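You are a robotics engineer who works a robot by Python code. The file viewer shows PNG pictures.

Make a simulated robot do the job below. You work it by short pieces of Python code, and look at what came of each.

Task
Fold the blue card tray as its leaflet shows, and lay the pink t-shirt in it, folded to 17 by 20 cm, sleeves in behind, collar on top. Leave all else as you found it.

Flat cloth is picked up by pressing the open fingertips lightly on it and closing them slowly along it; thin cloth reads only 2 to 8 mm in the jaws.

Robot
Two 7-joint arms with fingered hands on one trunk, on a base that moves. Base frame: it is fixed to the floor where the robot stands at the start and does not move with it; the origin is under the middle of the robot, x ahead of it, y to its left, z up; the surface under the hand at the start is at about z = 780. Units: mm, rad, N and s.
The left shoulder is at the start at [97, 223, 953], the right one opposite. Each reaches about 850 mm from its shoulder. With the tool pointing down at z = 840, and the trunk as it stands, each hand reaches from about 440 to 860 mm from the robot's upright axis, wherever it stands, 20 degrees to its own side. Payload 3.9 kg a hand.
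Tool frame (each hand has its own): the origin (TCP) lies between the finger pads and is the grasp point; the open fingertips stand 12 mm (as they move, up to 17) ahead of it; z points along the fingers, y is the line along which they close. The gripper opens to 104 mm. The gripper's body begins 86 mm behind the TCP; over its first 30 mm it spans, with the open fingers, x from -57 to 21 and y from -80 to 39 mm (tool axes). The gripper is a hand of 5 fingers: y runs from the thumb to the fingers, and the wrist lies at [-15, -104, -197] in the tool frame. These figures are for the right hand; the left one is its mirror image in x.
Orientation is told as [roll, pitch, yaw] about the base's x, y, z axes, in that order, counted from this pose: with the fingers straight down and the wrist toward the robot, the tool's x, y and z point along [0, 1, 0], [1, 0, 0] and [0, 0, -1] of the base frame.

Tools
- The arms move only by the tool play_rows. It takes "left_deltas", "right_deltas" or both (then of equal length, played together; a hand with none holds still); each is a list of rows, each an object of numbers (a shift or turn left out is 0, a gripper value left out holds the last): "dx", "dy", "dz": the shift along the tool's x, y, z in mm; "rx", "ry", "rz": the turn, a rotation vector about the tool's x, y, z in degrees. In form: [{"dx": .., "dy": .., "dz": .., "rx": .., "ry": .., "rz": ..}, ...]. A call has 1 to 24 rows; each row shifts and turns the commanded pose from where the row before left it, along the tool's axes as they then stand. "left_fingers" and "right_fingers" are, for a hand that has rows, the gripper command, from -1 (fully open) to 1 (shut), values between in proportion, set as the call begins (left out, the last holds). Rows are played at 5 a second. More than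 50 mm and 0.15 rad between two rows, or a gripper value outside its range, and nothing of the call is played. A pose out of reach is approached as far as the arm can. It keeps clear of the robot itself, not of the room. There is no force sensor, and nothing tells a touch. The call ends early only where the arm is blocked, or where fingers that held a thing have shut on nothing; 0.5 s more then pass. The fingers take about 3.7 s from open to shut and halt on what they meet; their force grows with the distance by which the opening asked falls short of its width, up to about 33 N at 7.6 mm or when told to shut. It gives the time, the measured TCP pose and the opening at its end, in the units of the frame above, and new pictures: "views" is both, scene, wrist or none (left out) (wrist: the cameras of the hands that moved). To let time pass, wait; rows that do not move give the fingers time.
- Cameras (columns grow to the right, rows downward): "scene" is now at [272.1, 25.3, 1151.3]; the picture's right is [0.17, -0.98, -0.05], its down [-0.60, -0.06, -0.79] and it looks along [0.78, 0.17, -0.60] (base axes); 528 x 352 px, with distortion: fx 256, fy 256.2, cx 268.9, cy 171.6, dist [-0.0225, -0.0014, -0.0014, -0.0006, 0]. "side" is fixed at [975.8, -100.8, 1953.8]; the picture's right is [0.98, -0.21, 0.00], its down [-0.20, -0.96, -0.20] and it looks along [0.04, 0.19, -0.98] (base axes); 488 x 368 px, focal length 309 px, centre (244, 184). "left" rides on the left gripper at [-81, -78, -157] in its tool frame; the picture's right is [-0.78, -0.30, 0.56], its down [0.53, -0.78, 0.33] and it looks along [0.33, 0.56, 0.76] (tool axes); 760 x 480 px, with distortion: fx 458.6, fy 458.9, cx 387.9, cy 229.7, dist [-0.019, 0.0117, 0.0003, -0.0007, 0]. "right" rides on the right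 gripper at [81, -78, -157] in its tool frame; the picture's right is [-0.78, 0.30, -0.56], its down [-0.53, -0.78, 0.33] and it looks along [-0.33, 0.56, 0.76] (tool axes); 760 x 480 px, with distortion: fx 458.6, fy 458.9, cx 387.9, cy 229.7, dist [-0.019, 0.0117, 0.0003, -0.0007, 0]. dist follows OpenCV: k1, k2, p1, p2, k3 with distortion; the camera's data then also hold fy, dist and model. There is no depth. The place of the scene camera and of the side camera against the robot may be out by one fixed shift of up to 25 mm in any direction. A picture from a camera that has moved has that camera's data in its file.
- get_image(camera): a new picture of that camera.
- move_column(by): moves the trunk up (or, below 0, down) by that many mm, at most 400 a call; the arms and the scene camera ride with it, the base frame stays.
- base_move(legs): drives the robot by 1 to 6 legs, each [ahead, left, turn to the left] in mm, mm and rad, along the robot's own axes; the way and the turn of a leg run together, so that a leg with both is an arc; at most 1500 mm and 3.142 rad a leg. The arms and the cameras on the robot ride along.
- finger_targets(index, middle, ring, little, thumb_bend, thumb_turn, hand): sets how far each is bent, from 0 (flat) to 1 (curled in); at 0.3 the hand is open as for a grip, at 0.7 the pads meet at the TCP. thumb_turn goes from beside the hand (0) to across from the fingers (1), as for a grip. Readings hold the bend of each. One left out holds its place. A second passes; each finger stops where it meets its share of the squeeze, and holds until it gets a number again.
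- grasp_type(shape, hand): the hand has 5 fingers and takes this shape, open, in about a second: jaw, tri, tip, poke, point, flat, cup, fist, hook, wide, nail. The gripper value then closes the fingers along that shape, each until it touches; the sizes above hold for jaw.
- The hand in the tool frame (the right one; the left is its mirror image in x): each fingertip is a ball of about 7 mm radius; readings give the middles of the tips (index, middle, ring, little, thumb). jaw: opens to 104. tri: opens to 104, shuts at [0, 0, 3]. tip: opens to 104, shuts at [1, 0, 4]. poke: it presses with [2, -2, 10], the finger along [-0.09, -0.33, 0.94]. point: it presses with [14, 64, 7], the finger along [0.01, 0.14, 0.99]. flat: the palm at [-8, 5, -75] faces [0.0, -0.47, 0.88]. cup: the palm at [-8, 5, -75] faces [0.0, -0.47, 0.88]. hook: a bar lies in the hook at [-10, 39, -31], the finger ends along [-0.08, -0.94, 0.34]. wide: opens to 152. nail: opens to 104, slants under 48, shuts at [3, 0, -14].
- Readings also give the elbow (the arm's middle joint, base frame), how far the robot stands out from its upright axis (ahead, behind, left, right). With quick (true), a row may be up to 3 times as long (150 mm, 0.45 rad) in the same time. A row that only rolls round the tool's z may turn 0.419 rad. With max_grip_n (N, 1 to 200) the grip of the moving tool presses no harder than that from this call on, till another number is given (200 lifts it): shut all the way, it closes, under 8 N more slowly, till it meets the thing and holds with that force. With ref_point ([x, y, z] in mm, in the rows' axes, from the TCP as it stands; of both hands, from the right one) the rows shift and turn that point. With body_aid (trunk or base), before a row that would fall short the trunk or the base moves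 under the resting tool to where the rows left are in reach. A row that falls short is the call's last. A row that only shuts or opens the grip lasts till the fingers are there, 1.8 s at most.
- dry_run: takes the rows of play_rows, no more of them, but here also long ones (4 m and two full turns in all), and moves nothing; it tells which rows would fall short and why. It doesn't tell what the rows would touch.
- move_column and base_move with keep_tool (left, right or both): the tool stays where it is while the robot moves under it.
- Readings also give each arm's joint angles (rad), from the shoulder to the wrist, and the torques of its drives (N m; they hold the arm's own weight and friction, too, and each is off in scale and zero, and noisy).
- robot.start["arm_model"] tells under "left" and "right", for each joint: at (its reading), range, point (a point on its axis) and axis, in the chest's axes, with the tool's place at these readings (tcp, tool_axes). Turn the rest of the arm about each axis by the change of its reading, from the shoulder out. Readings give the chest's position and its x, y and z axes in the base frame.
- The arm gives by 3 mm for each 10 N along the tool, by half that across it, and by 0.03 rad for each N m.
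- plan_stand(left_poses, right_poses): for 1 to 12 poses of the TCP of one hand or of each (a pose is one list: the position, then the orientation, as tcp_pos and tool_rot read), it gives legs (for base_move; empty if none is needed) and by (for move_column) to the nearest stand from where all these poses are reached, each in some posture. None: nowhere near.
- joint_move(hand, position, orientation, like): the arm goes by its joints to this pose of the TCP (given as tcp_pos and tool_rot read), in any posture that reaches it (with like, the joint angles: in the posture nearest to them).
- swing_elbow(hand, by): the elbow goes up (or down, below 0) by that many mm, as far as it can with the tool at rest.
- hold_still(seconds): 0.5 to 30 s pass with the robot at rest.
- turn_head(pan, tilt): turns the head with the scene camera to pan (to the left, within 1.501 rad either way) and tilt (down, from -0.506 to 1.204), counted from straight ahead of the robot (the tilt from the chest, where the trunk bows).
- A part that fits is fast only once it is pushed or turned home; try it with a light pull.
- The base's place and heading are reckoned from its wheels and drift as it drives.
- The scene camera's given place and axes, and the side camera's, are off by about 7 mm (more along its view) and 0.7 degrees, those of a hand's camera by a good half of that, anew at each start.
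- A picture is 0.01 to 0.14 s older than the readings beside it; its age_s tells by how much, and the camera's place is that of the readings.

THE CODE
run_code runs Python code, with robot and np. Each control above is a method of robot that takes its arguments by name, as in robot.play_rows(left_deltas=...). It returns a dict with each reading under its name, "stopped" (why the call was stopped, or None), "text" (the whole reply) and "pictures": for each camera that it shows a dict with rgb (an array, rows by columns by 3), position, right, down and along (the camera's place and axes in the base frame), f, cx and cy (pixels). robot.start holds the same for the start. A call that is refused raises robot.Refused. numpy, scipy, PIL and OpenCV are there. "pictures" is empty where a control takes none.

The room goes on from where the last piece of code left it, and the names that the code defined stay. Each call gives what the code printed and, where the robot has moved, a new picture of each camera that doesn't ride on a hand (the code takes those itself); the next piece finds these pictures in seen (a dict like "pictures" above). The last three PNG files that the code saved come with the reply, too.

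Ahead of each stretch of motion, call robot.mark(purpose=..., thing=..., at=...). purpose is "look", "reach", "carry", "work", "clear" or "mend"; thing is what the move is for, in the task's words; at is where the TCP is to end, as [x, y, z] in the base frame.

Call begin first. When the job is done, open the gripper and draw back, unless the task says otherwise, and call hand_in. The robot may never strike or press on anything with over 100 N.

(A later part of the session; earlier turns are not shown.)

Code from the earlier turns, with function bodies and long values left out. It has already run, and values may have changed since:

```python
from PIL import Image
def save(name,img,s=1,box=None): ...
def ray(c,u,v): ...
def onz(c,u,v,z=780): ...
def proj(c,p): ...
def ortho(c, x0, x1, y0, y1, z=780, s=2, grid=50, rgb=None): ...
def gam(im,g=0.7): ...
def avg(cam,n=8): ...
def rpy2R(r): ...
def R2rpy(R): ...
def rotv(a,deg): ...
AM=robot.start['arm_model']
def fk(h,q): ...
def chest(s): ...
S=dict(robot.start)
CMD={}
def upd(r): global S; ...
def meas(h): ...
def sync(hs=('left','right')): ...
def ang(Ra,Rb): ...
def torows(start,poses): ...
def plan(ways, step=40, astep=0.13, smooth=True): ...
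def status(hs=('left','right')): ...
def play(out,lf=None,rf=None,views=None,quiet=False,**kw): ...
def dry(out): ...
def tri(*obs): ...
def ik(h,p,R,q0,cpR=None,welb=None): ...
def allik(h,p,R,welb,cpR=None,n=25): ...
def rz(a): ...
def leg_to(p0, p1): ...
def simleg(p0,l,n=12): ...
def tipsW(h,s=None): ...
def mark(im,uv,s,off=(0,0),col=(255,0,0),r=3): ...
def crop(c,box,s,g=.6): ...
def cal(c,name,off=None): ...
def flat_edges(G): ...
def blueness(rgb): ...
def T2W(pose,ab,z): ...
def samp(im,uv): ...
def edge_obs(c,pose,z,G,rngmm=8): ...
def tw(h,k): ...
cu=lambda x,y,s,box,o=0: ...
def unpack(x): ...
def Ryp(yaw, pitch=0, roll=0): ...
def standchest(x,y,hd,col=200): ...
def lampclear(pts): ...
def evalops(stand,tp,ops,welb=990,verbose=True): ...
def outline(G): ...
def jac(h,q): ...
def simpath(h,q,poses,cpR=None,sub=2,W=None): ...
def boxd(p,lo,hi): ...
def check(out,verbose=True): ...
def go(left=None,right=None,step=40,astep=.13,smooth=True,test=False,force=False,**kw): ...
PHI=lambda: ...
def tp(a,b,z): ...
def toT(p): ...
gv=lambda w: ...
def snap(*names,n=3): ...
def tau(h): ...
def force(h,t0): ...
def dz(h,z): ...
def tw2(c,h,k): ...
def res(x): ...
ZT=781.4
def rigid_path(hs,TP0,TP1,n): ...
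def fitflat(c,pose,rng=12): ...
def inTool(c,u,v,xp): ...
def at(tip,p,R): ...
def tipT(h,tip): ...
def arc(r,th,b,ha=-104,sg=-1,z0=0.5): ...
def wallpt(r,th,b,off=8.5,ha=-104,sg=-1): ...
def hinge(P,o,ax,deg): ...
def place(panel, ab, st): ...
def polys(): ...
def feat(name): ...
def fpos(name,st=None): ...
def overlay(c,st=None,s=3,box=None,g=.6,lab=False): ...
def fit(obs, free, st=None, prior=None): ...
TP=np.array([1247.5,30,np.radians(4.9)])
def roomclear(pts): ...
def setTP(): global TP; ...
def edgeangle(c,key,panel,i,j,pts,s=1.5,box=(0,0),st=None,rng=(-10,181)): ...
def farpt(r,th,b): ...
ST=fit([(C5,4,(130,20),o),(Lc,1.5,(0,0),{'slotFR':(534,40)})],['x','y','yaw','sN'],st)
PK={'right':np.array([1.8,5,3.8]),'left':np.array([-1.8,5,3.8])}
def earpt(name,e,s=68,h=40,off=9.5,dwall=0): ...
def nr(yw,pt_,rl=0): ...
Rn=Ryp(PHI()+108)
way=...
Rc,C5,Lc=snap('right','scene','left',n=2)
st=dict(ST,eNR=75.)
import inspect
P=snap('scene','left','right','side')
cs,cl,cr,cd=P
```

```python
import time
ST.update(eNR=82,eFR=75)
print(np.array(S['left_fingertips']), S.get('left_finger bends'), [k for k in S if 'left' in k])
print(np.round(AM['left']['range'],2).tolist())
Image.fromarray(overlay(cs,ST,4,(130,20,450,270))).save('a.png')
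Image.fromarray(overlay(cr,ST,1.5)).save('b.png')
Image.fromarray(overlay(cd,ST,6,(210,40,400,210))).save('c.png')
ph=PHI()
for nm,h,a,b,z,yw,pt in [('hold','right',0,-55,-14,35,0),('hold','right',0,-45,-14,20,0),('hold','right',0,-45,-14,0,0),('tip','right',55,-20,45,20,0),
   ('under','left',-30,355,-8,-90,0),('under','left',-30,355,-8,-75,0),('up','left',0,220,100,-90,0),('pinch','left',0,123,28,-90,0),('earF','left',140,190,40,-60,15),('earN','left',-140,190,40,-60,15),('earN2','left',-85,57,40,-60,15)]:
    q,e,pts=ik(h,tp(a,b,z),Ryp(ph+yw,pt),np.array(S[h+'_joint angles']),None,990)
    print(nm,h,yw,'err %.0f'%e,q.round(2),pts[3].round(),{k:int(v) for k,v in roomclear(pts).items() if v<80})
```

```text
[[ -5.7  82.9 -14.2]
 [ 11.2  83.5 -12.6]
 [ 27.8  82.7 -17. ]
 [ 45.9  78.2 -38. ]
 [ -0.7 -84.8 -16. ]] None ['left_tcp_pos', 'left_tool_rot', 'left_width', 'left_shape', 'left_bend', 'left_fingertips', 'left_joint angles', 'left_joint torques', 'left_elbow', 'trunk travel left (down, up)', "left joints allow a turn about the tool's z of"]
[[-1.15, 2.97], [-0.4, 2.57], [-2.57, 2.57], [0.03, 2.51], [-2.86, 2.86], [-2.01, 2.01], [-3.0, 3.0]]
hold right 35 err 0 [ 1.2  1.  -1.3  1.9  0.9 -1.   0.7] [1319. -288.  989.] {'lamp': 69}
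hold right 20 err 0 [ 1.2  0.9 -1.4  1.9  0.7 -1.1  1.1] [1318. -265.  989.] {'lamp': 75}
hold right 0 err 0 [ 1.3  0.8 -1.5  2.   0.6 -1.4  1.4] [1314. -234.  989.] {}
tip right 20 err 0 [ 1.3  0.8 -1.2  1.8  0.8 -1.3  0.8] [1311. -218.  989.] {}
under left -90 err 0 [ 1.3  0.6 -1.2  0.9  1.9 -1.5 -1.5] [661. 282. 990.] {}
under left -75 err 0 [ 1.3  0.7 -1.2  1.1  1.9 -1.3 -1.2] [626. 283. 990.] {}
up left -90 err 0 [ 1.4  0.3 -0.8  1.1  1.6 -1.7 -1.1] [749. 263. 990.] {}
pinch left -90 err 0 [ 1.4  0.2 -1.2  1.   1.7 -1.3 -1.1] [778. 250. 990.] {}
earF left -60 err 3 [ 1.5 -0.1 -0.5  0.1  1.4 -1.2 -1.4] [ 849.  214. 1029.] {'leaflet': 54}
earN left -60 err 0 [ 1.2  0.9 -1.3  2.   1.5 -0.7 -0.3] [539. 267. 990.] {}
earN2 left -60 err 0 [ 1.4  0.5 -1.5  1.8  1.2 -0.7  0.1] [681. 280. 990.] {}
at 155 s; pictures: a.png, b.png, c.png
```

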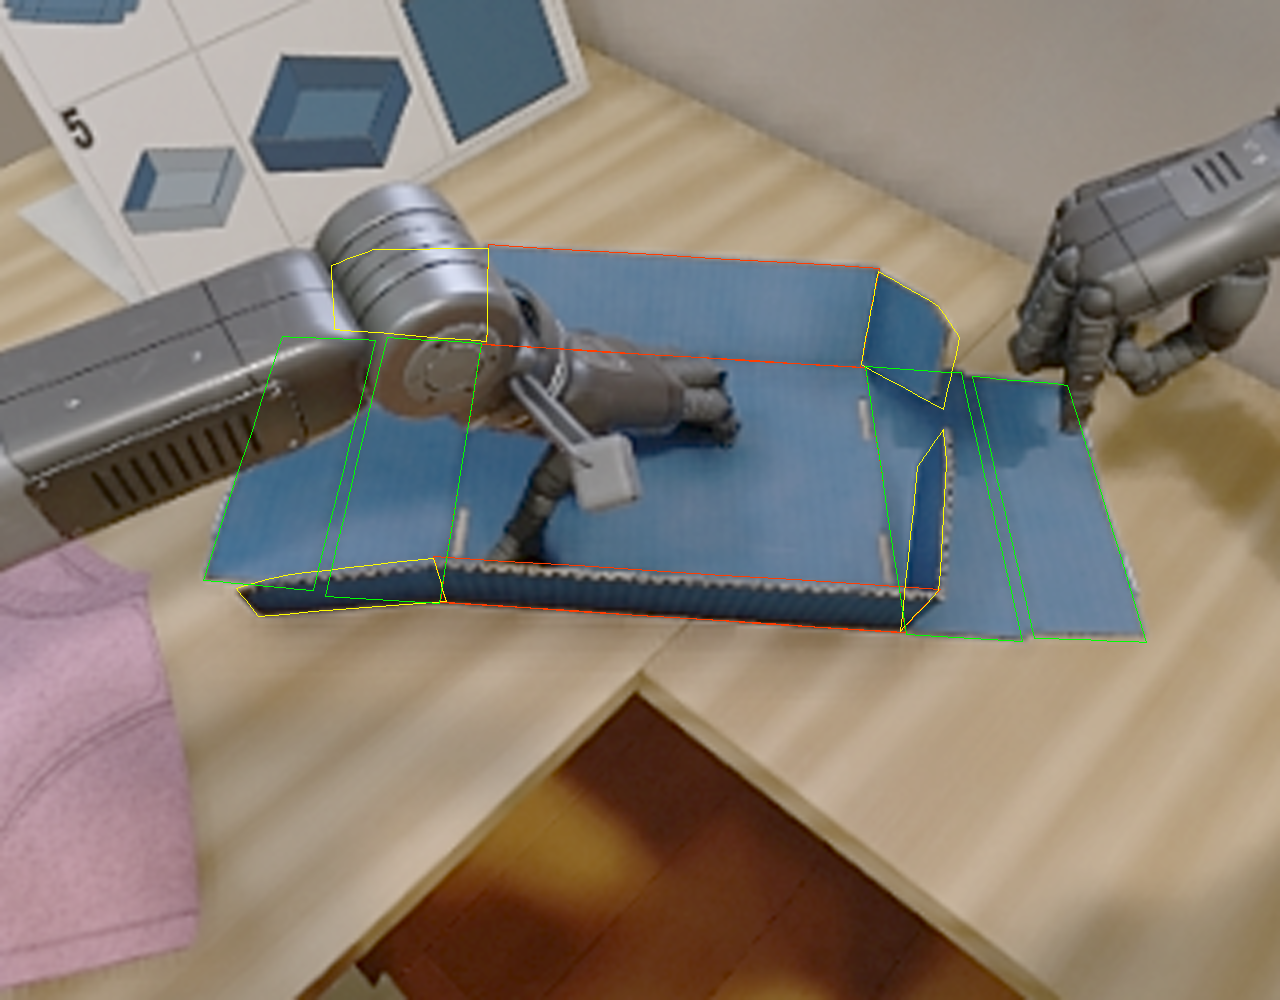

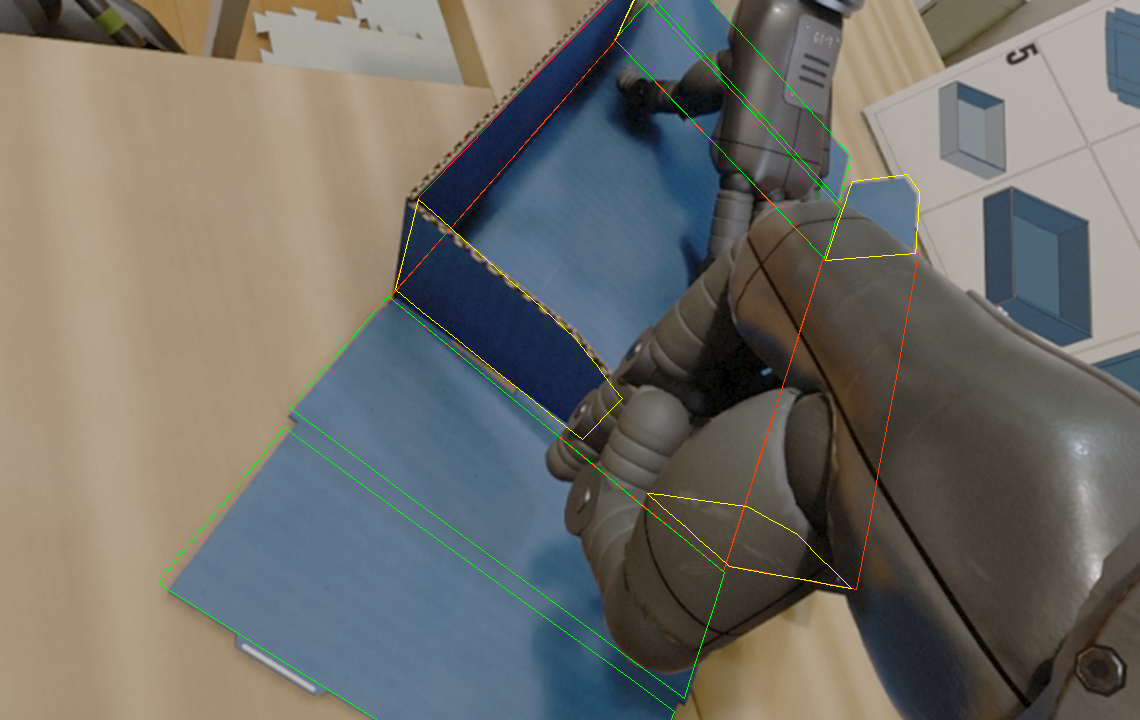

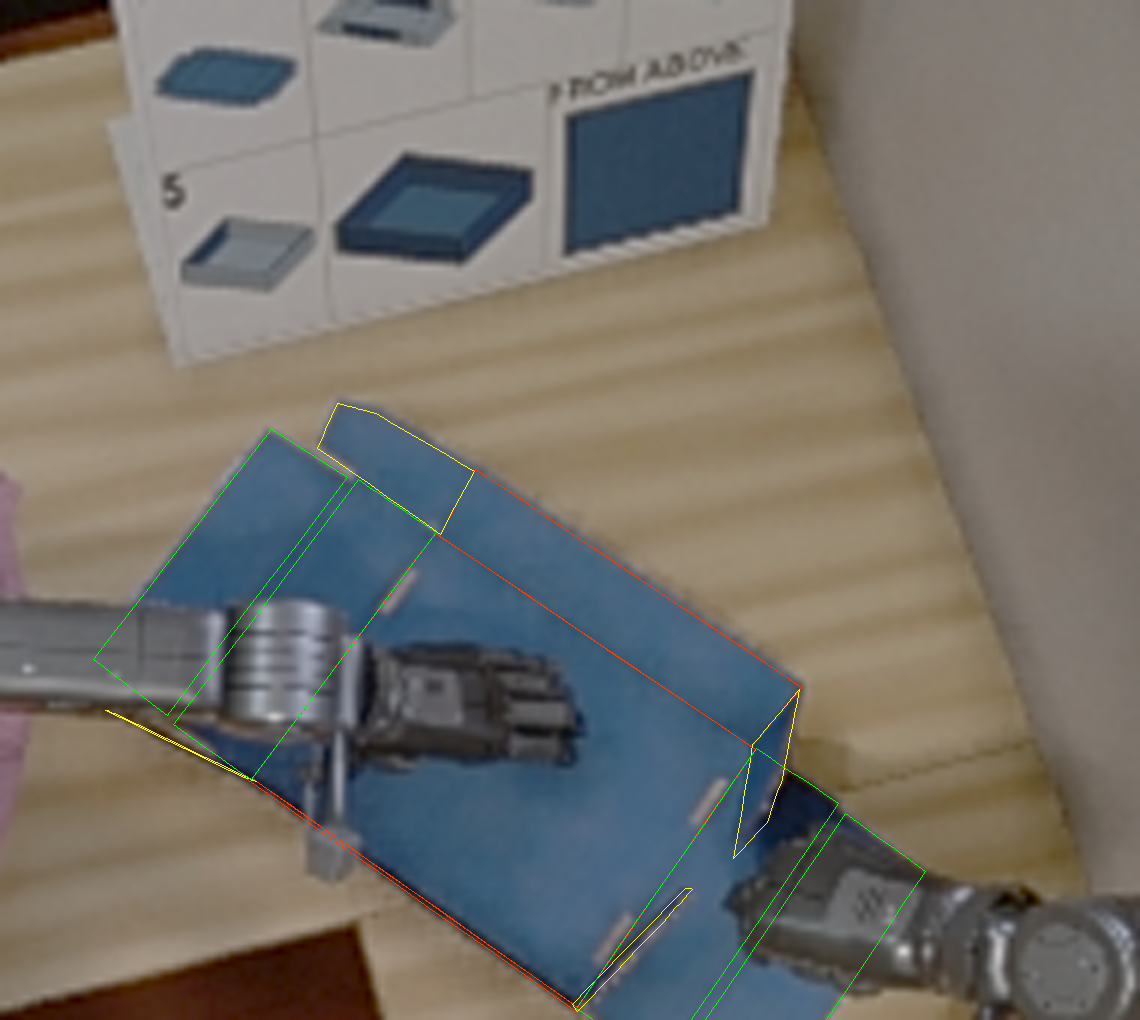

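```python
ph=PHI(); ST.update(sN=73)
RH=Ryp(ph+32); RL=Ryp(ph-40,14)
hold=tp(2,-54,-14)
pk=PK['left']
e0=earpt('eFL',-22)
print(toT(e0),e0[2]-ZT)
L=[(CMD['left'][0]+[0,0,45],None),(tp(20,95,105),Ryp(ph-45,6)),at(pk,np.r_[e0[:2],ZT+100],RL),at(pk,np.r_[e0[:2],ZT+100],RL),at(pk,np.r_[e0[:2],ZT+100],RL)]
Rr=[(None,None),(tp(-5,-140,105),Ryp(ph+70)),(tp(2,-58,92),RH),(tp(2,-54,8),RH),(hold,RH)]
go(left=L,right=Rr,step=[30,40,40,35,8],test=True)
sw=[at(pk,earpt('eFL',e),RL) for e in np.r_[-22:166:14.4]]
o=simpath('left',S['left_joint angles'],plan({'left':L[:3]+sw})['left'])
print([ (round(x[0][3],2),round(x[2])) for x in o]); print(min(roomclear(x[1])['leaflet'] for x in o))
```

```text
[[152.7 182.6  21.6]] 21.57678793398418
 check left 18 rows; least clearance desk 113 | limit j2 0.60 | err 0 | elbow z 968..1015 end [ 782.  255. 1014.]
 check right 18 rows; least clearance drawer 16 | limit j6 0.37 | err 0 | elbow z 908..978 end [1283. -287.  908.]
dry: every row is in reach
left fingertips at the last pose, as now bent (base frame): [[1273.0, 386.0, 918.0], [1273.0, 403.0, 917.0], [1271.0, 419.0, 921.0], [1261.0, 438.0, 940.0], [1111.0, 385.0, 879.0]]
right fingertips at the last pose, as now bent (base frame): [[1250.0, 114.0, 765.0], [1258.0, 107.0, 815.0], [1274.0, 99.0, 823.0], [1286.0, 93.0, 830.0], [1245.0, 111.0, 809.0]]
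[(np.float64(1.5), 0), (np.float64(1.52), 0), (np.float64(1.55), 0), (np.float64(1.53), 0), (np.float64(1.48), 0), (np.float64(1.39), 0), (np.float64(1.23), 0), (np.float64(1.04), 0), (np.float64(0.88), 0), (np.float64(0.82), 0), (np.float64(0.79), 0), (np.float64(0.73), 0), (np.float64(0.87), 0), (np.float64(1.0), 0), (np.float64(1.12), 0), (np.float64(1.22), 0), (np.float64(1.3), 0), (np.float64(1.36), 0), (np.float64(1.4), 0), (np.float64(1.42), 0), (np.float64(1.41), 0), (np.float64(1.38), 0), (np.float64(1.32), 0), (np.float64(1.25), 0), (np.float64(1.15), 0)]
84.95829278150131
at 155 s; pictures: scene, side
```

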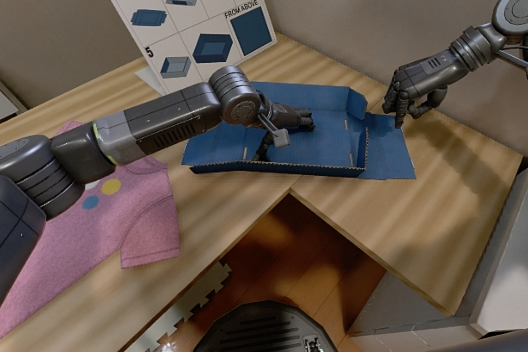

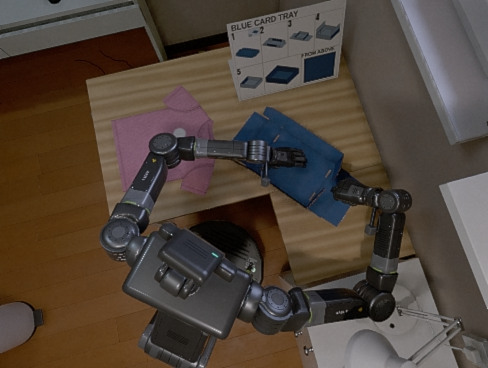

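```python
robot.mark(purpose='reach',thing='blue card tray: floor (right hand) and far-left ear (left hand)',at=[float(v) for v in hold])
upd(robot.grasp_type(shape='wide',hand='right'))
go(left=L[:3],right=Rr[:3],step=[30,40,40])
upd(robot.grasp_type(shape='poke',hand='left'))
cs,cl,cr=snap('scene','left','right')
Image.fromarray(overlay(cs,ST,4,(130,20,450,270))).save('a.png')
Image.fromarray(overlay(cl,ST,1.5)).save('b.png')
Image.fromarray(overlay(cr,ST,1.5)).save('c.png')
print(S['left_fingertips'])
```

```text
check left 12 rows; least clearance desk 113 | limit j2 0.60 | err 0 | elbow z 968..1014 end [ 782.  255. 1014.]
 check right 12 rows; least clearance drawer 56 | limit j6 0.37 | err 0 | elbow z 947..978 end [1303. -266.  947.]
left tcp [1196.6  388.9  884.8] rpy [ -0.3 -14.2   2.7] err [-0.  -0.4  0.9] 0.3deg w 152.0 elbow [776.0, 261.0, 1012.0] q [1.46, 0.21, -1.07, 0.86, 1.46, -0.91, -0.46]
right tcp [1254.6  109.4  874.3] rpy [ 0.4 -0.1 74.9] err [0.2 0.7 0.9] 0.5deg w 151.5 elbow [1300.0, -266.0, 944.9] q [1.0, 0.83, -0.7, 2.0, 0.94, -1.46, 0.49]
[[-1.8, 3.9, 4.4], [9.2, -3.0, -45.1], [25.2, -7.2, -49.3], [37.9, -8.2, -55.9], [-12.5, 0.9, -35.8]]
at 160 s; pictures: scene, side, a.png, b.png, c.png
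```

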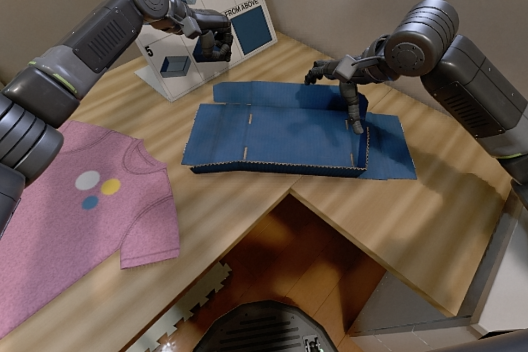

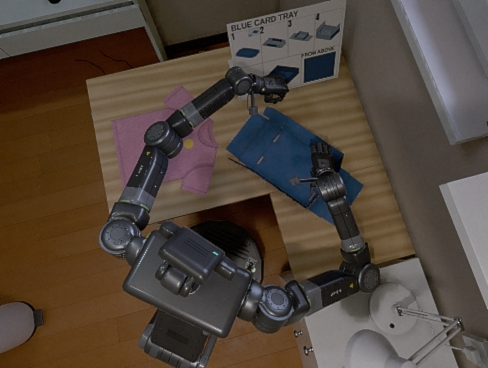

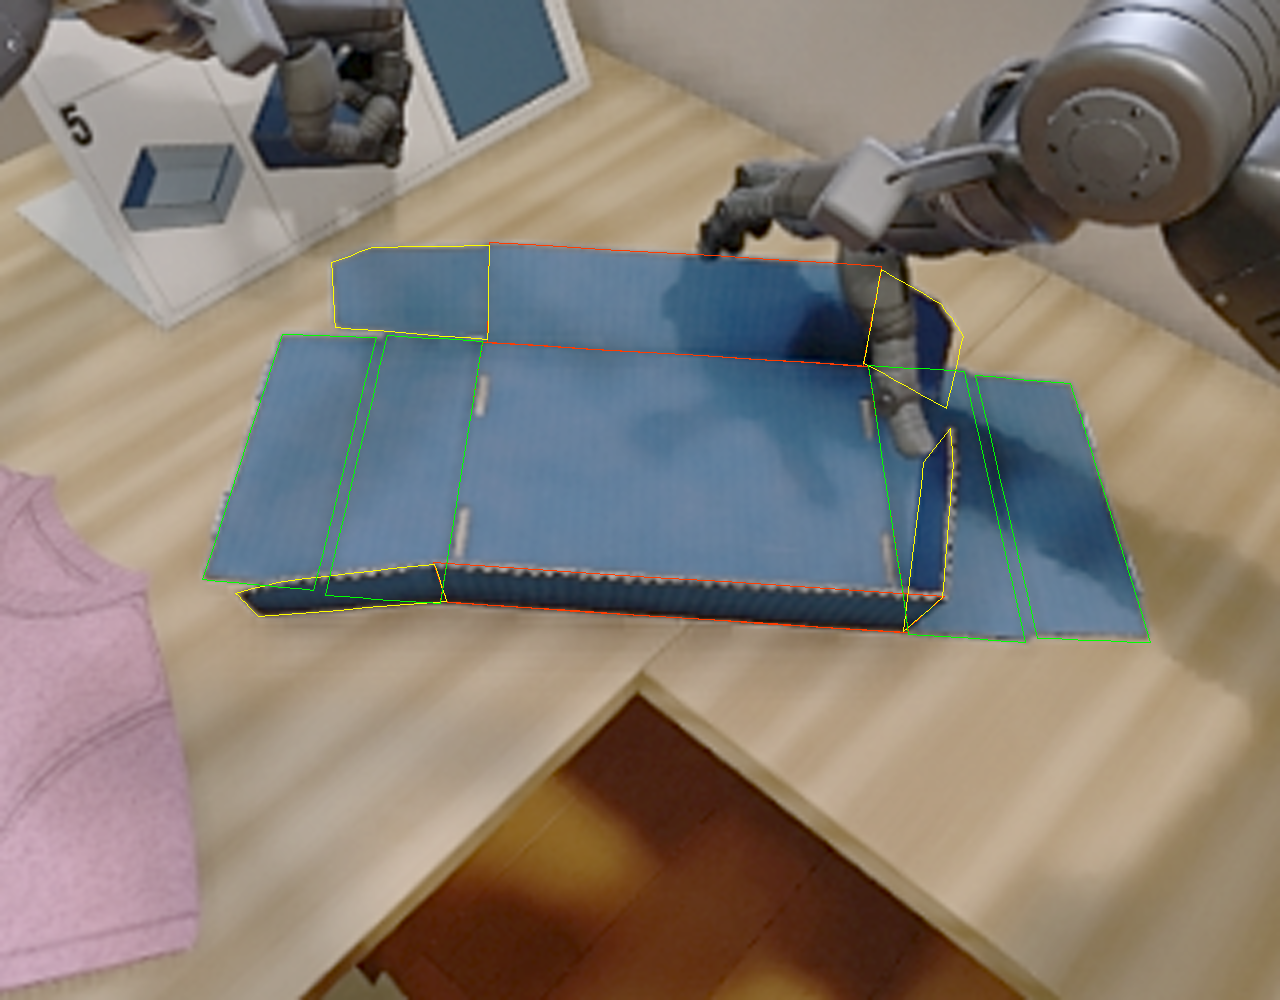

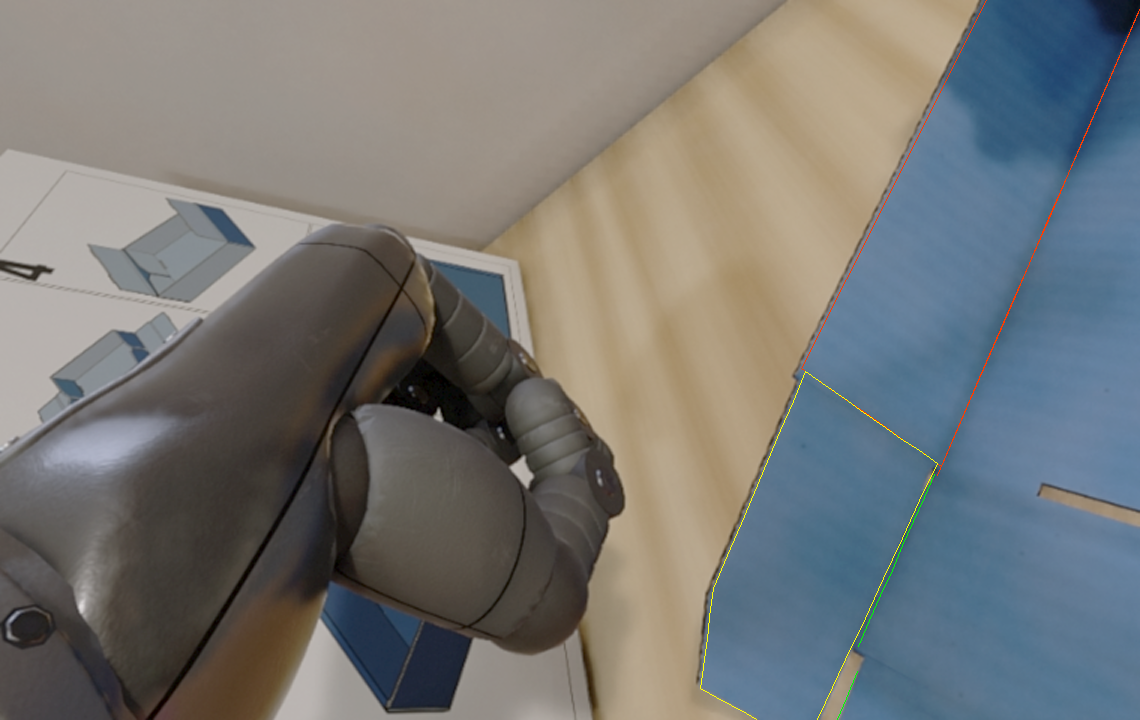

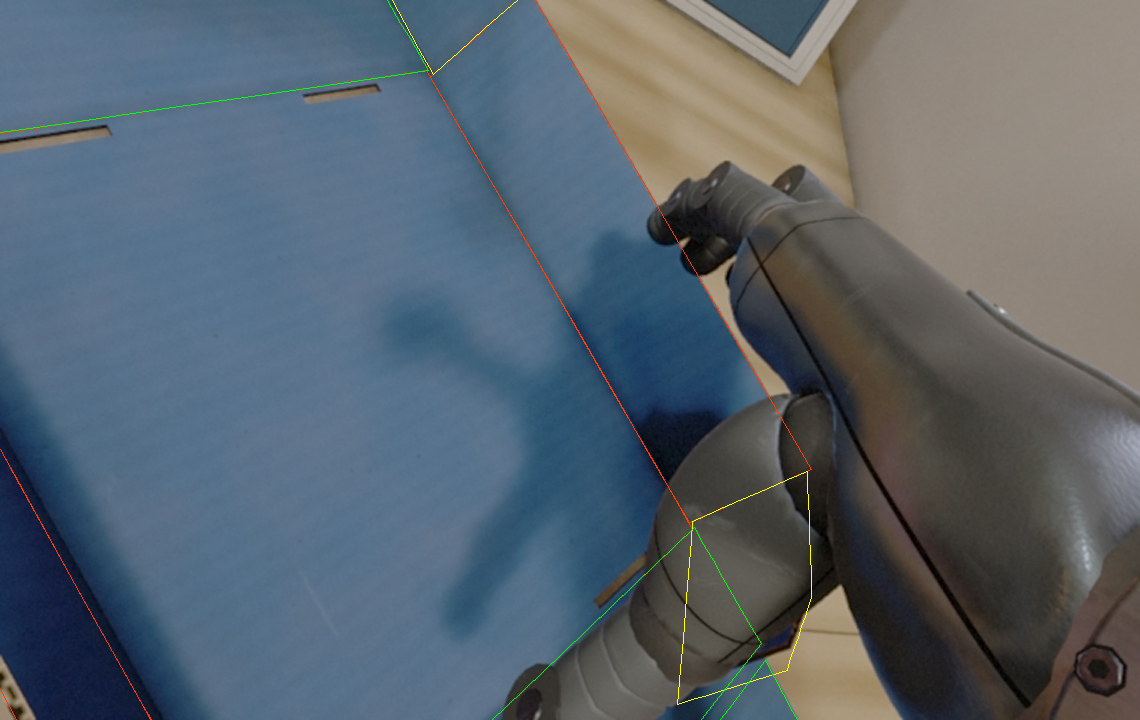

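```python
upd(robot.swing_elbow(hand='right',by=45)); sync(['right']); print(S['right_elbow'])
e0=earpt('eFL',-22,h=46)+[0,0,3]
go(left=[at(pk,e0+[0,0,15],RL),at(pk,e0,RL)],right=[(tp(2,-54,8),RH),(hold,RH)],step=[35,8])
print(toT(tipsW('right')).round(1))
```

```text
[1316.0, -278.0, 988.0]
 check left 6 rows; least clearance leaflet 87 | limit j2 0.56 | err 0 | elbow z 981..1001 end [788. 245. 981.]
 check right 6 rows; least clearance drawer 53 | limit j4 0.53 | err 0 | elbow z 945..971 end [1304. -288.  945.]
left tcp [1198.   390.1  814.3] rpy [ -0.3 -14.1   2.8] err [-0.6 -1.   0.5] 0.3deg w 0.0 elbow [786.0, 245.0, 980.0] q [1.35, 0.16, -1.05, 0.75, 1.46, -0.82, -0.6]
right tcp [1252.1  112.5  774.2] rpy [-0.1 -0.9 74.5] err [0.4 0.9 6.8] 0.9deg w 151.5 elbow [1302.0, -290.0, 950.0] q [0.99, 0.91, -1.03, 1.94, 0.8, -1.11, 0.62]
[[ 69.5  -4.4   7.9]
 [ 78.9 -18.    9.8]
 [ 89.1 -32.6  11.2]
 [ 92.8 -52.3  31.8]
 [-68.2 -97.9   7.4]]
at 163 s; pictures: scene, side
```

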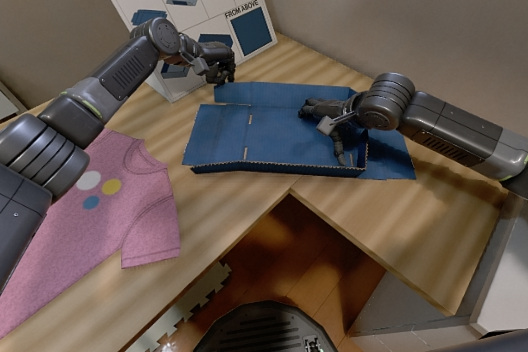

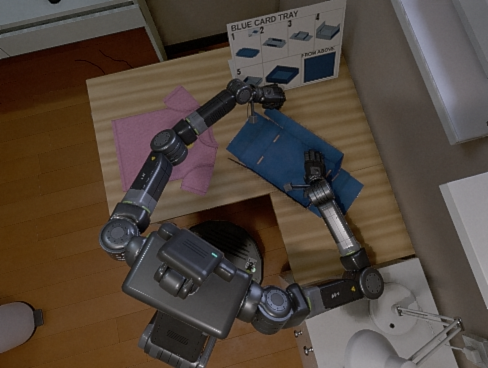

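```python
es=np.r_[-8:167:14.5]
pts_=[earpt('eFL',e,h=44 if e<60 else 38,dwall=-6*np.clip((e-110)/55,0,1)) for e in es]
print(np.c_[es,toT(np.array(pts_))].round(0))
back=[earpt('eFL',e,h=42) for e in (145,122,98,74,62)]
W=[at(pk,p,RL) for p in pts_+back]
r=go(left=W,step=45,test=True)
if 'every row' in r['text']:
    robot.mark(purpose='work',thing='blue card tray: fold the far-left ear in',at=[float(v) for v in W[-1][0]])
    go(left=W,step=45)
    cs,cl,cr=snap('scene','left','right')
    ST.update(eFL=72)
    Image.fromarray(overlay(cs,ST,4,(130,20,450,270))).save('a.png')
    Image.fromarray(overlay(cl,ST,1.5)).save('b.png')
    Image.fromarray(overlay(cr,ST,1.5)).save('c.png')
```

```text
[[ -8. 141. 189.  32.]
 [  6. 126. 192.  40.]
 [ 21. 110. 190.  48.]
 [ 36.  96. 184.  55.]
 [ 50.  83. 174.  62.]
 [ 64.  70. 161.  61.]
 [ 79.  63. 145.  65.]
 [ 94.  60. 128.  66.]
 [108.  61. 111.  66.]
 [122.  67.  95.  65.]
 [137.  77.  80.  61.]
 [152.  89.  68.  55.]
 [166. 103.  59.  47.]]
 check left 18 rows; least clearance leaflet 94 | limit j2 0.53 | err 0 | elbow z 969..975 end [708. 270. 973.]
dry: every row is in reach
left fingertips at the last pose, as now bent (base frame): [[1153.0, 318.0, 846.0], [1136.0, 329.0, 893.0], [1130.0, 345.0, 900.0], [1127.0, 357.0, 906.0], [1138.0, 314.0, 887.0]]
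 check left 18 rows; least clearance leaflet 94 | limit j2 0.53 | err 0 | elbow z 969..975 end [708. 270. 973.]
left tcp [1150.3  320.9  848.5] rpy [ -0.2 -14.2   2.8] err [-1.1 -0.7  0.5] 0.3deg w 0.0 elbow [704.0, 275.0, 974.0] q [1.32, 0.43, -1.15, 1.37, 1.25, -0.84, -0.1]
at 168 s; pictures: scene, side, a.png, b.png, c.png
```

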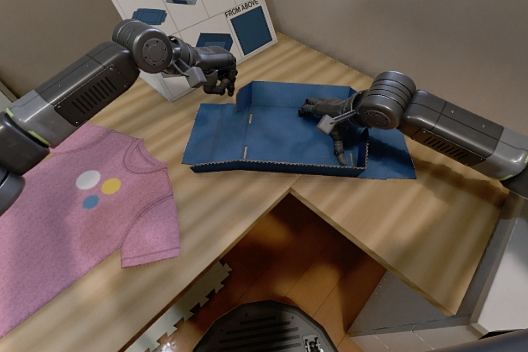

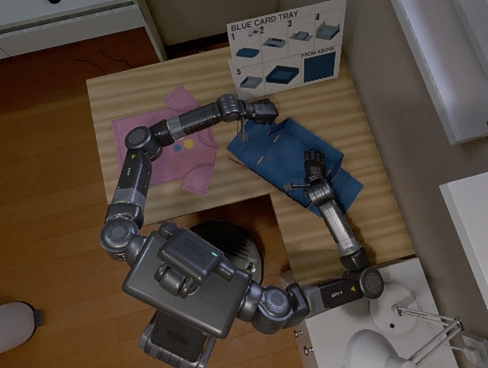

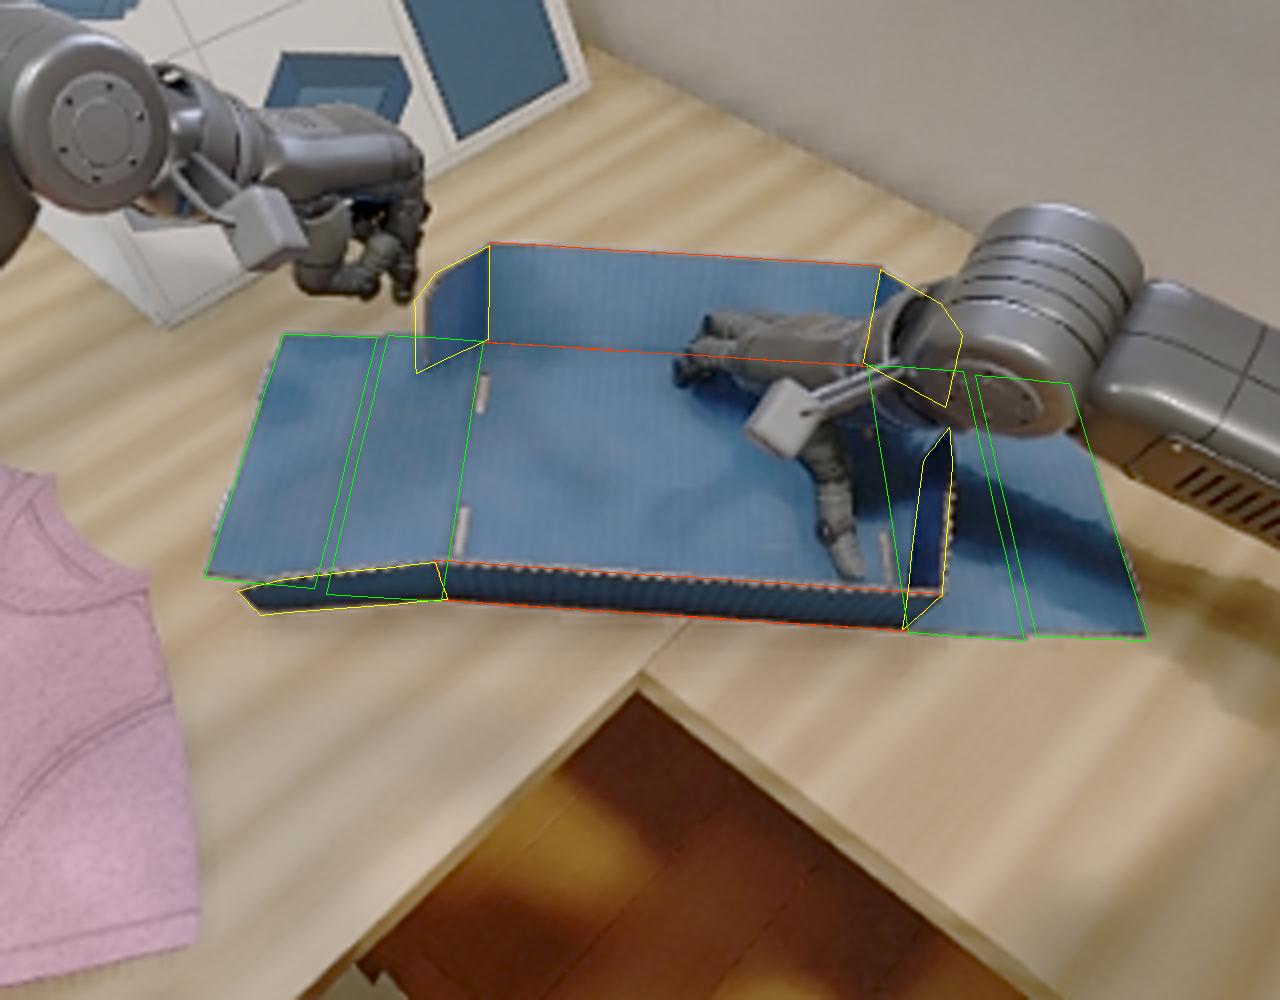

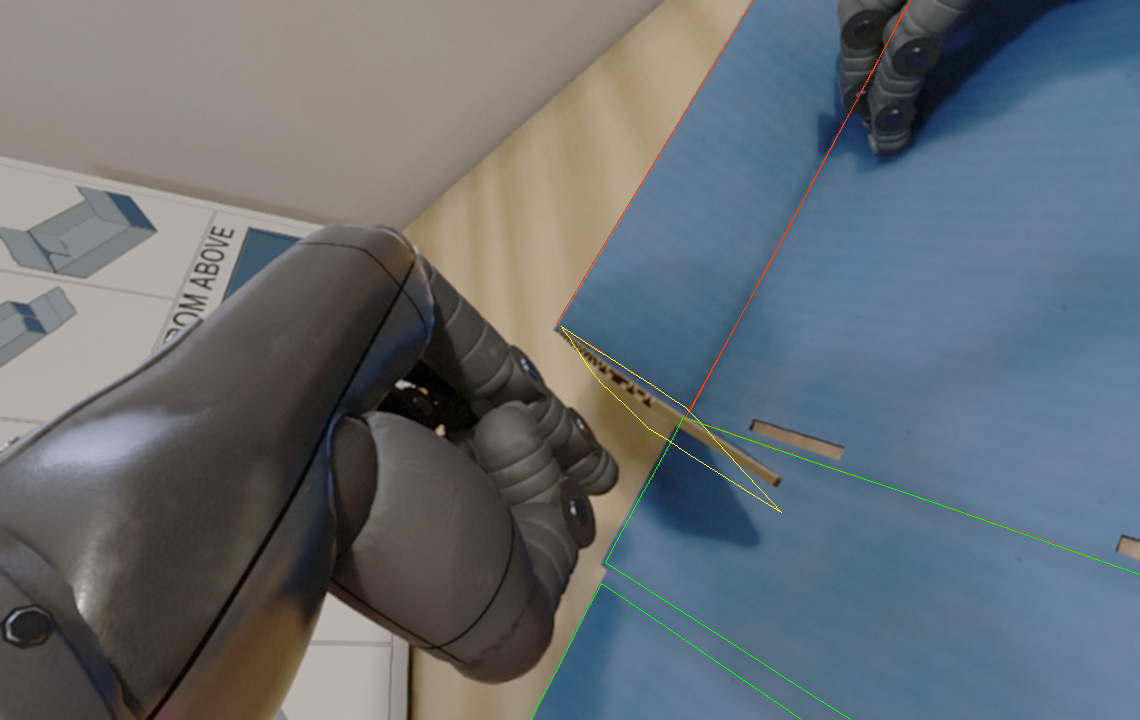

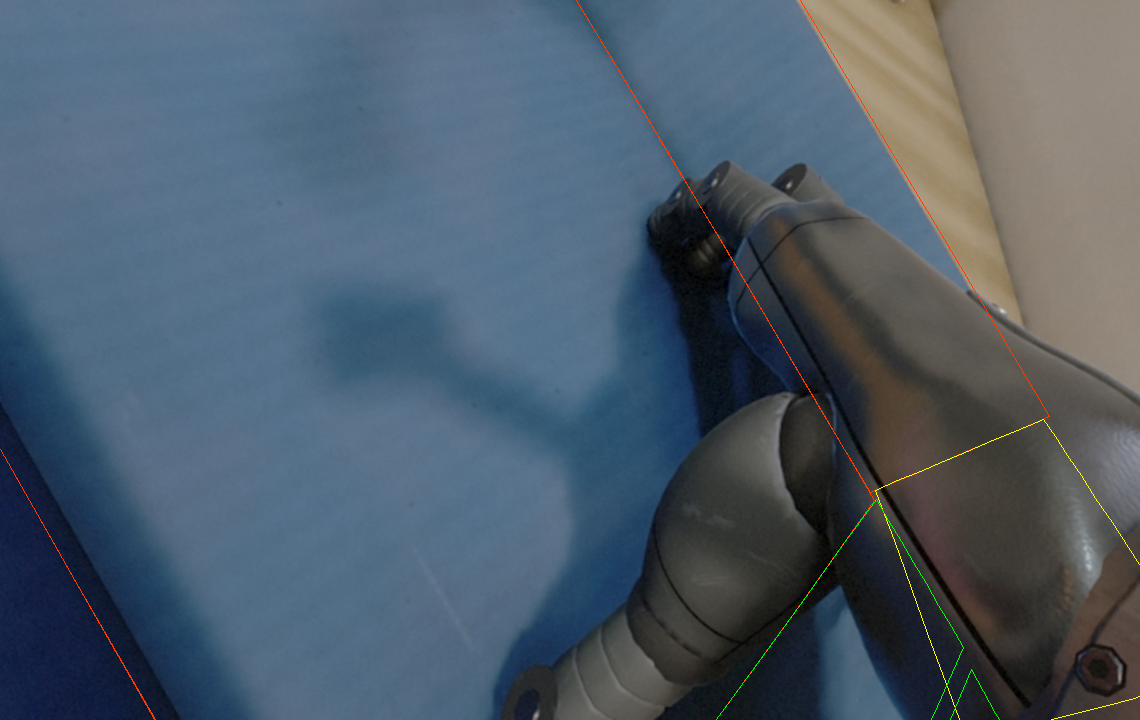

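```python
ST.update(eFL=77)
RL2=Ryp(ph-58,14)
e0=earpt('eNL',-30,h=44)
es=np.r_[-14:167:15]
pts_=[earpt('eNL',e,h=42 if e<60 else 38,dwall=-4*np.clip((e-0)/40,0,1)-10*np.clip((e-100)/65,0,1)) for e in es]
print(toT(e0),np.c_[es,toT(np.array(pts_))].round(0))
back=[earpt('eNL',e,h=42,dwall=-8) for e in (145,122,98,74,60)]
A1=[at(pk,tp(-30,188,84),Ryp(ph-48,14)),at(pk,tp(-135,186,80),RL2),at(pk,e0+[0,0,22],RL2),at(pk,e0,RL2)]
W=[at(pk,p,RL2) for p in pts_+back]
r=go(left=A1+W,step=42,test=True)
if 'every row' in r['text']:
    robot.mark(purpose='work',thing='blue card tray: fold the near-left ear in',at=[float(v) for v in W[-1][0]])
    go(left=A1+W,step=42)
    cs,cl,cr=snap('scene','left','right')
    ST.update(eNL=77,sN=66)
    Image.fromarray(overlay(cs,ST,4,(130,20,450,270))).save('a.png')
    Image.fromarray(overlay(cl,ST,1.5)).save('b.png')
```

```text
[[-157.2  177.2   31.2]] [[ -14. -141.  187.   34.]
 [   1. -124.  191.   39.]
 [  16. -108.  191.   44.]
 [  31.  -93.  186.   50.]
 [  46.  -80.  177.   56.]
 [  61.  -66.  164.   57.]
 [  76.  -58.  149.   60.]
 [  91.  -54.  131.   61.]
 [ 106.  -55.  113.   62.]
 [ 121.  -62.   96.   62.]
 [ 136.  -73.   81.   60.]
 [ 151.  -86.   68.   55.]
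 [ 166. -102.   59.   47.]]
 check left 26 rows; least clearance desk 89 | limit j4 0.37 | err 0 | elbow z 944..978 end [603. 276. 969.]
dry: every row is in reach
left fingertips at the last pose, as now bent (base frame): [[1042.0, 223.0, 843.0], [1031.0, 238.0, 891.0], [1030.0, 255.0, 898.0], [1031.0, 267.0, 904.0], [1028.0, 223.0, 885.0]]
 check left 26 rows; least clearance desk 89 | limit j4 0.37 | err 0 | elbow z 944..978 end [603. 276. 969.]
left tcp [1041.9  225.   846.8] rpy [ -0.1 -14.2 -15.3] err [-1.3 -0.7  0.5] 0.2deg w 0.0 elbow [602.0, 278.1, 969.0] q [1.21, 0.73, -1.15, 1.85, 1.46, -0.87, -0.27]
at 174 s; pictures: scene, side, a.png, b.png
```

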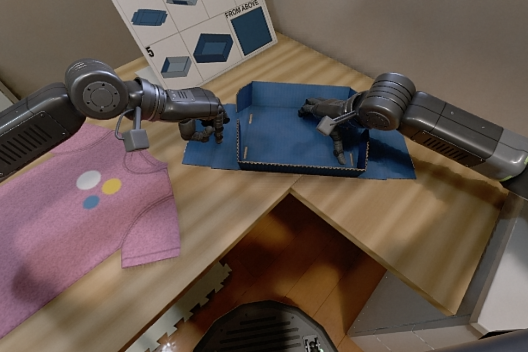

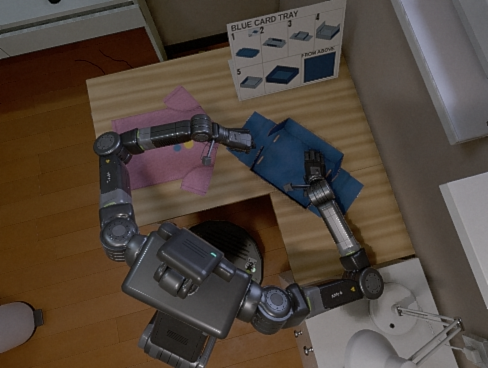

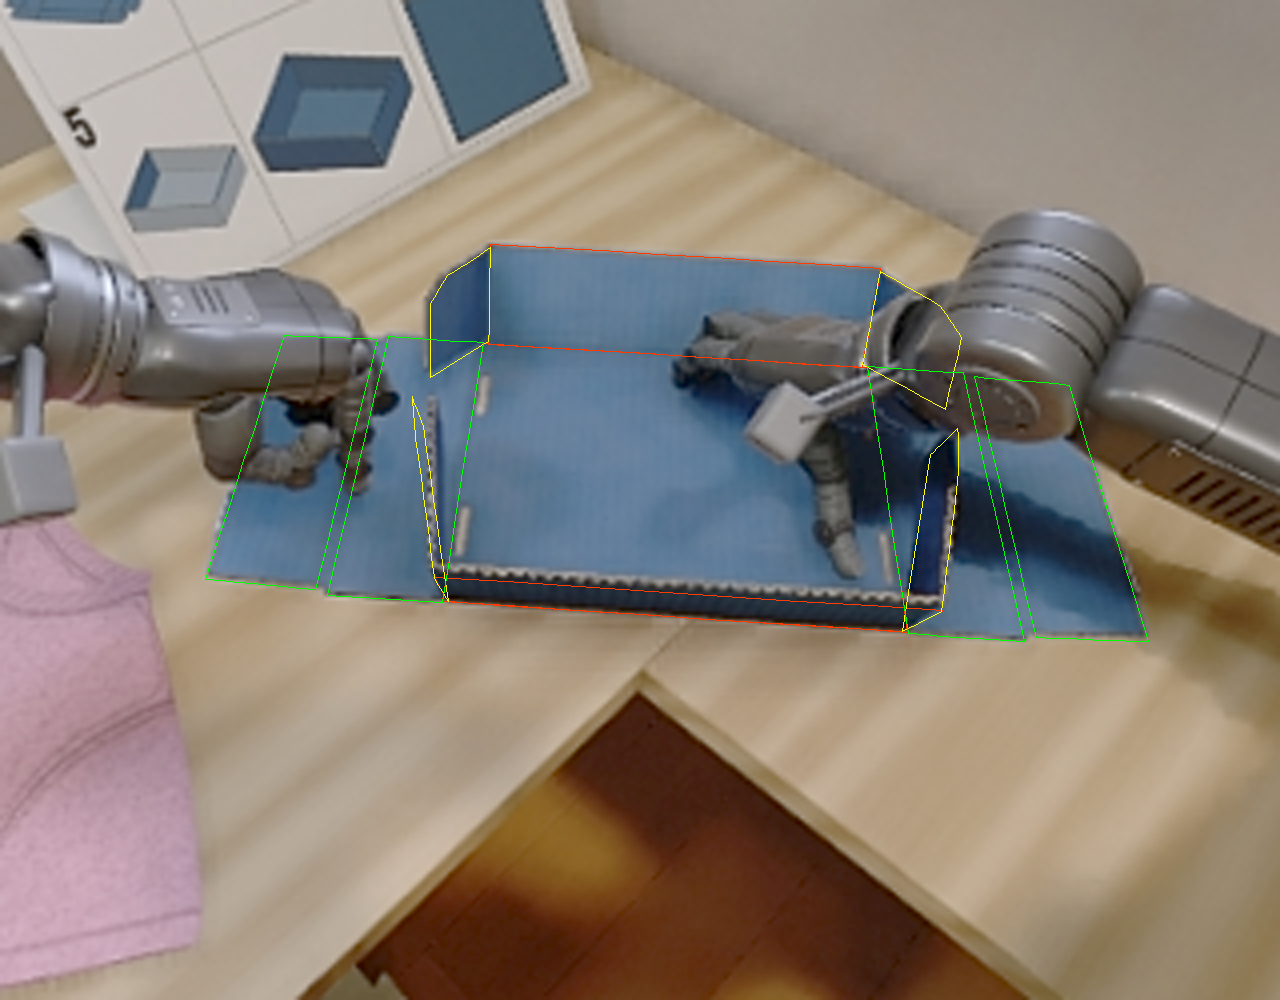

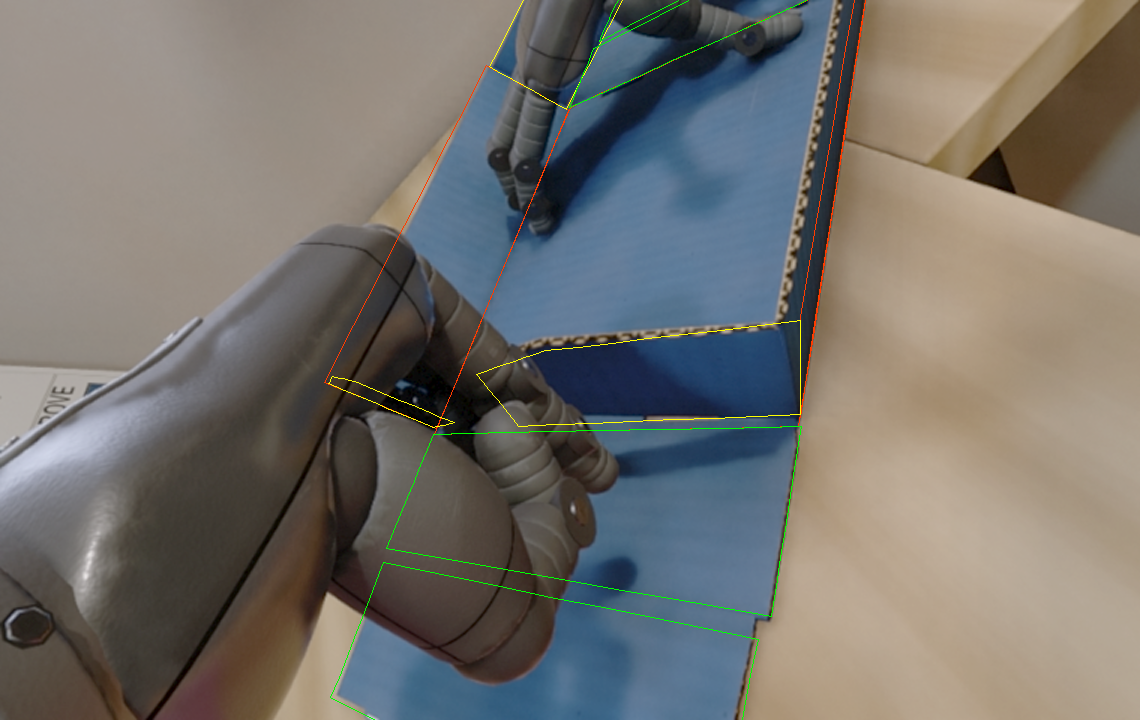

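```python
ST.update(eNL=81,sN=73)
WM={h:np.array([11.2*(1 if h=='left' else -1),83.5,-12.6]) for h in('left','right')}
RU=Ryp(ph-90,-5); RT=Ryp(ph+10,-1)
L=[(tp(-45,260,66),Ryp(ph-72,6)),(tp(-22,380,32),RU),(tp(-22,384,22),RU)]
Rr=[(tp(4,-50,40),RH),(tp(32,-42,66),Ryp(ph+16)),at(WM['right'],tp(131.5,-28,72),RT)]
r=go(left=L,right=Rr,step=40,test=True)
if 'every row' in r['text']:
    robot.mark(purpose='reach',thing='blue card tray: left end flap (left hand), far wall top (right hand)',at=[float(v) for v in L[-1][0]])
    go(left=L,right=Rr,step=40)
    upd(robot.grasp_type(shape='wide',hand='left'))
    upd(robot.finger_targets(index=0,middle=0,ring=0,little=0,hand='left'))
    print(S['left_fingertips'],S['left_bend'],S['right_bend']); print(toT(tipsW('left')).round(1)); print(toT(tipsW('right')).round(1))
    cs,cl,cr=snap('scene','left','right')
    Image.fromarray(overlay(cs,ST,3,(60,20,450,270))).save('a.png')
    Image.fromarray(overlay(cl,ST,1.5)).save('b.png')
    Image.fromarray(overlay(cr,ST,1.5)).save('c.png')
```

```text
check left 8 rows; least clearance leaflet 124 | limit j6 0.45 | err 0 | elbow z 979..1013 end [ 666.  288. 1009.]
 check right 8 rows; least clearance drawer 62 | limit j6 0.52 | err 0 | elbow z 954..968 end [1299. -213.  964.]
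dry: every row is in reach
left fingertips at the last pose, as now bent (base frame): [[936.0, 416.0, 800.0], [944.0, 422.0, 850.0], [954.0, 436.0, 859.0], [963.0, 444.0, 865.0], [932.0, 413.0, 845.0]]
right fingertips at the last pose, as now bent (base frame): [[1316.0, 228.0, 855.0], [1330.0, 217.0, 854.0], [1344.0, 208.0, 858.0], [1355.0, 192.0, 879.0], [1219.0, 92.0, 860.0]]
 check left 8 rows; least clearance leaflet 124 | limit j6 0.45 | err 0 | elbow z 979..1013 end [ 666.  288. 1009.]
 check right 8 rows; least clearance drawer 62 | limit j6 0.52 | err 0 | elbow z 954..968 end [1299. -213.  964.]
left tcp [936.8 417.5 803.4] rpy [ -0.2   4.5 -47.6] err [-0.8 -0.2  0. ] 0.6deg w 0.0 elbow [660.0, 290.0, 1005.0] q [1.4, 0.58, -1.16, 0.93, 1.79, -1.56, -1.48]
right tcp [1269.5  159.5  842.6] rpy [-0.2  0.7 52.3] err [-0.2  0.8  0.3] 0.5deg w 151.5 elbow [1300.0, -213.0, 965.0] q [1.19, 0.72, -1.02, 1.84, 0.72, -1.49, 0.95]
[[-12.5, 95.6, -24.8], [11.4, 96.7, -11.8], [31.7, 95.6, -22.8], [53.1, 76.9, -37.3], [0.5, -83.2, -14.7]] [0.0, 0.07, 0.01, 0.0, 0.0, 1.0] [0.14, 0.16, 0.13, 0.0, 0.0, 1.0]
[[-35.  286.7  38.7]
 [-11.1 286.6  25.6]
 [  9.2 286.8  36.6]
 [ 30.7 304.2  52.5]
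 [-21.7 465.7  42.7]]
[[127.4 -10.8  73.1]
 [131.  -28.   71.5]
 [135.  -44.2  76.5]
 [131.7 -63.7  97.3]
 [-34.1 -45.   77. ]]
at 178 s; pictures: scene, side, a.png, b.png, c.png
```

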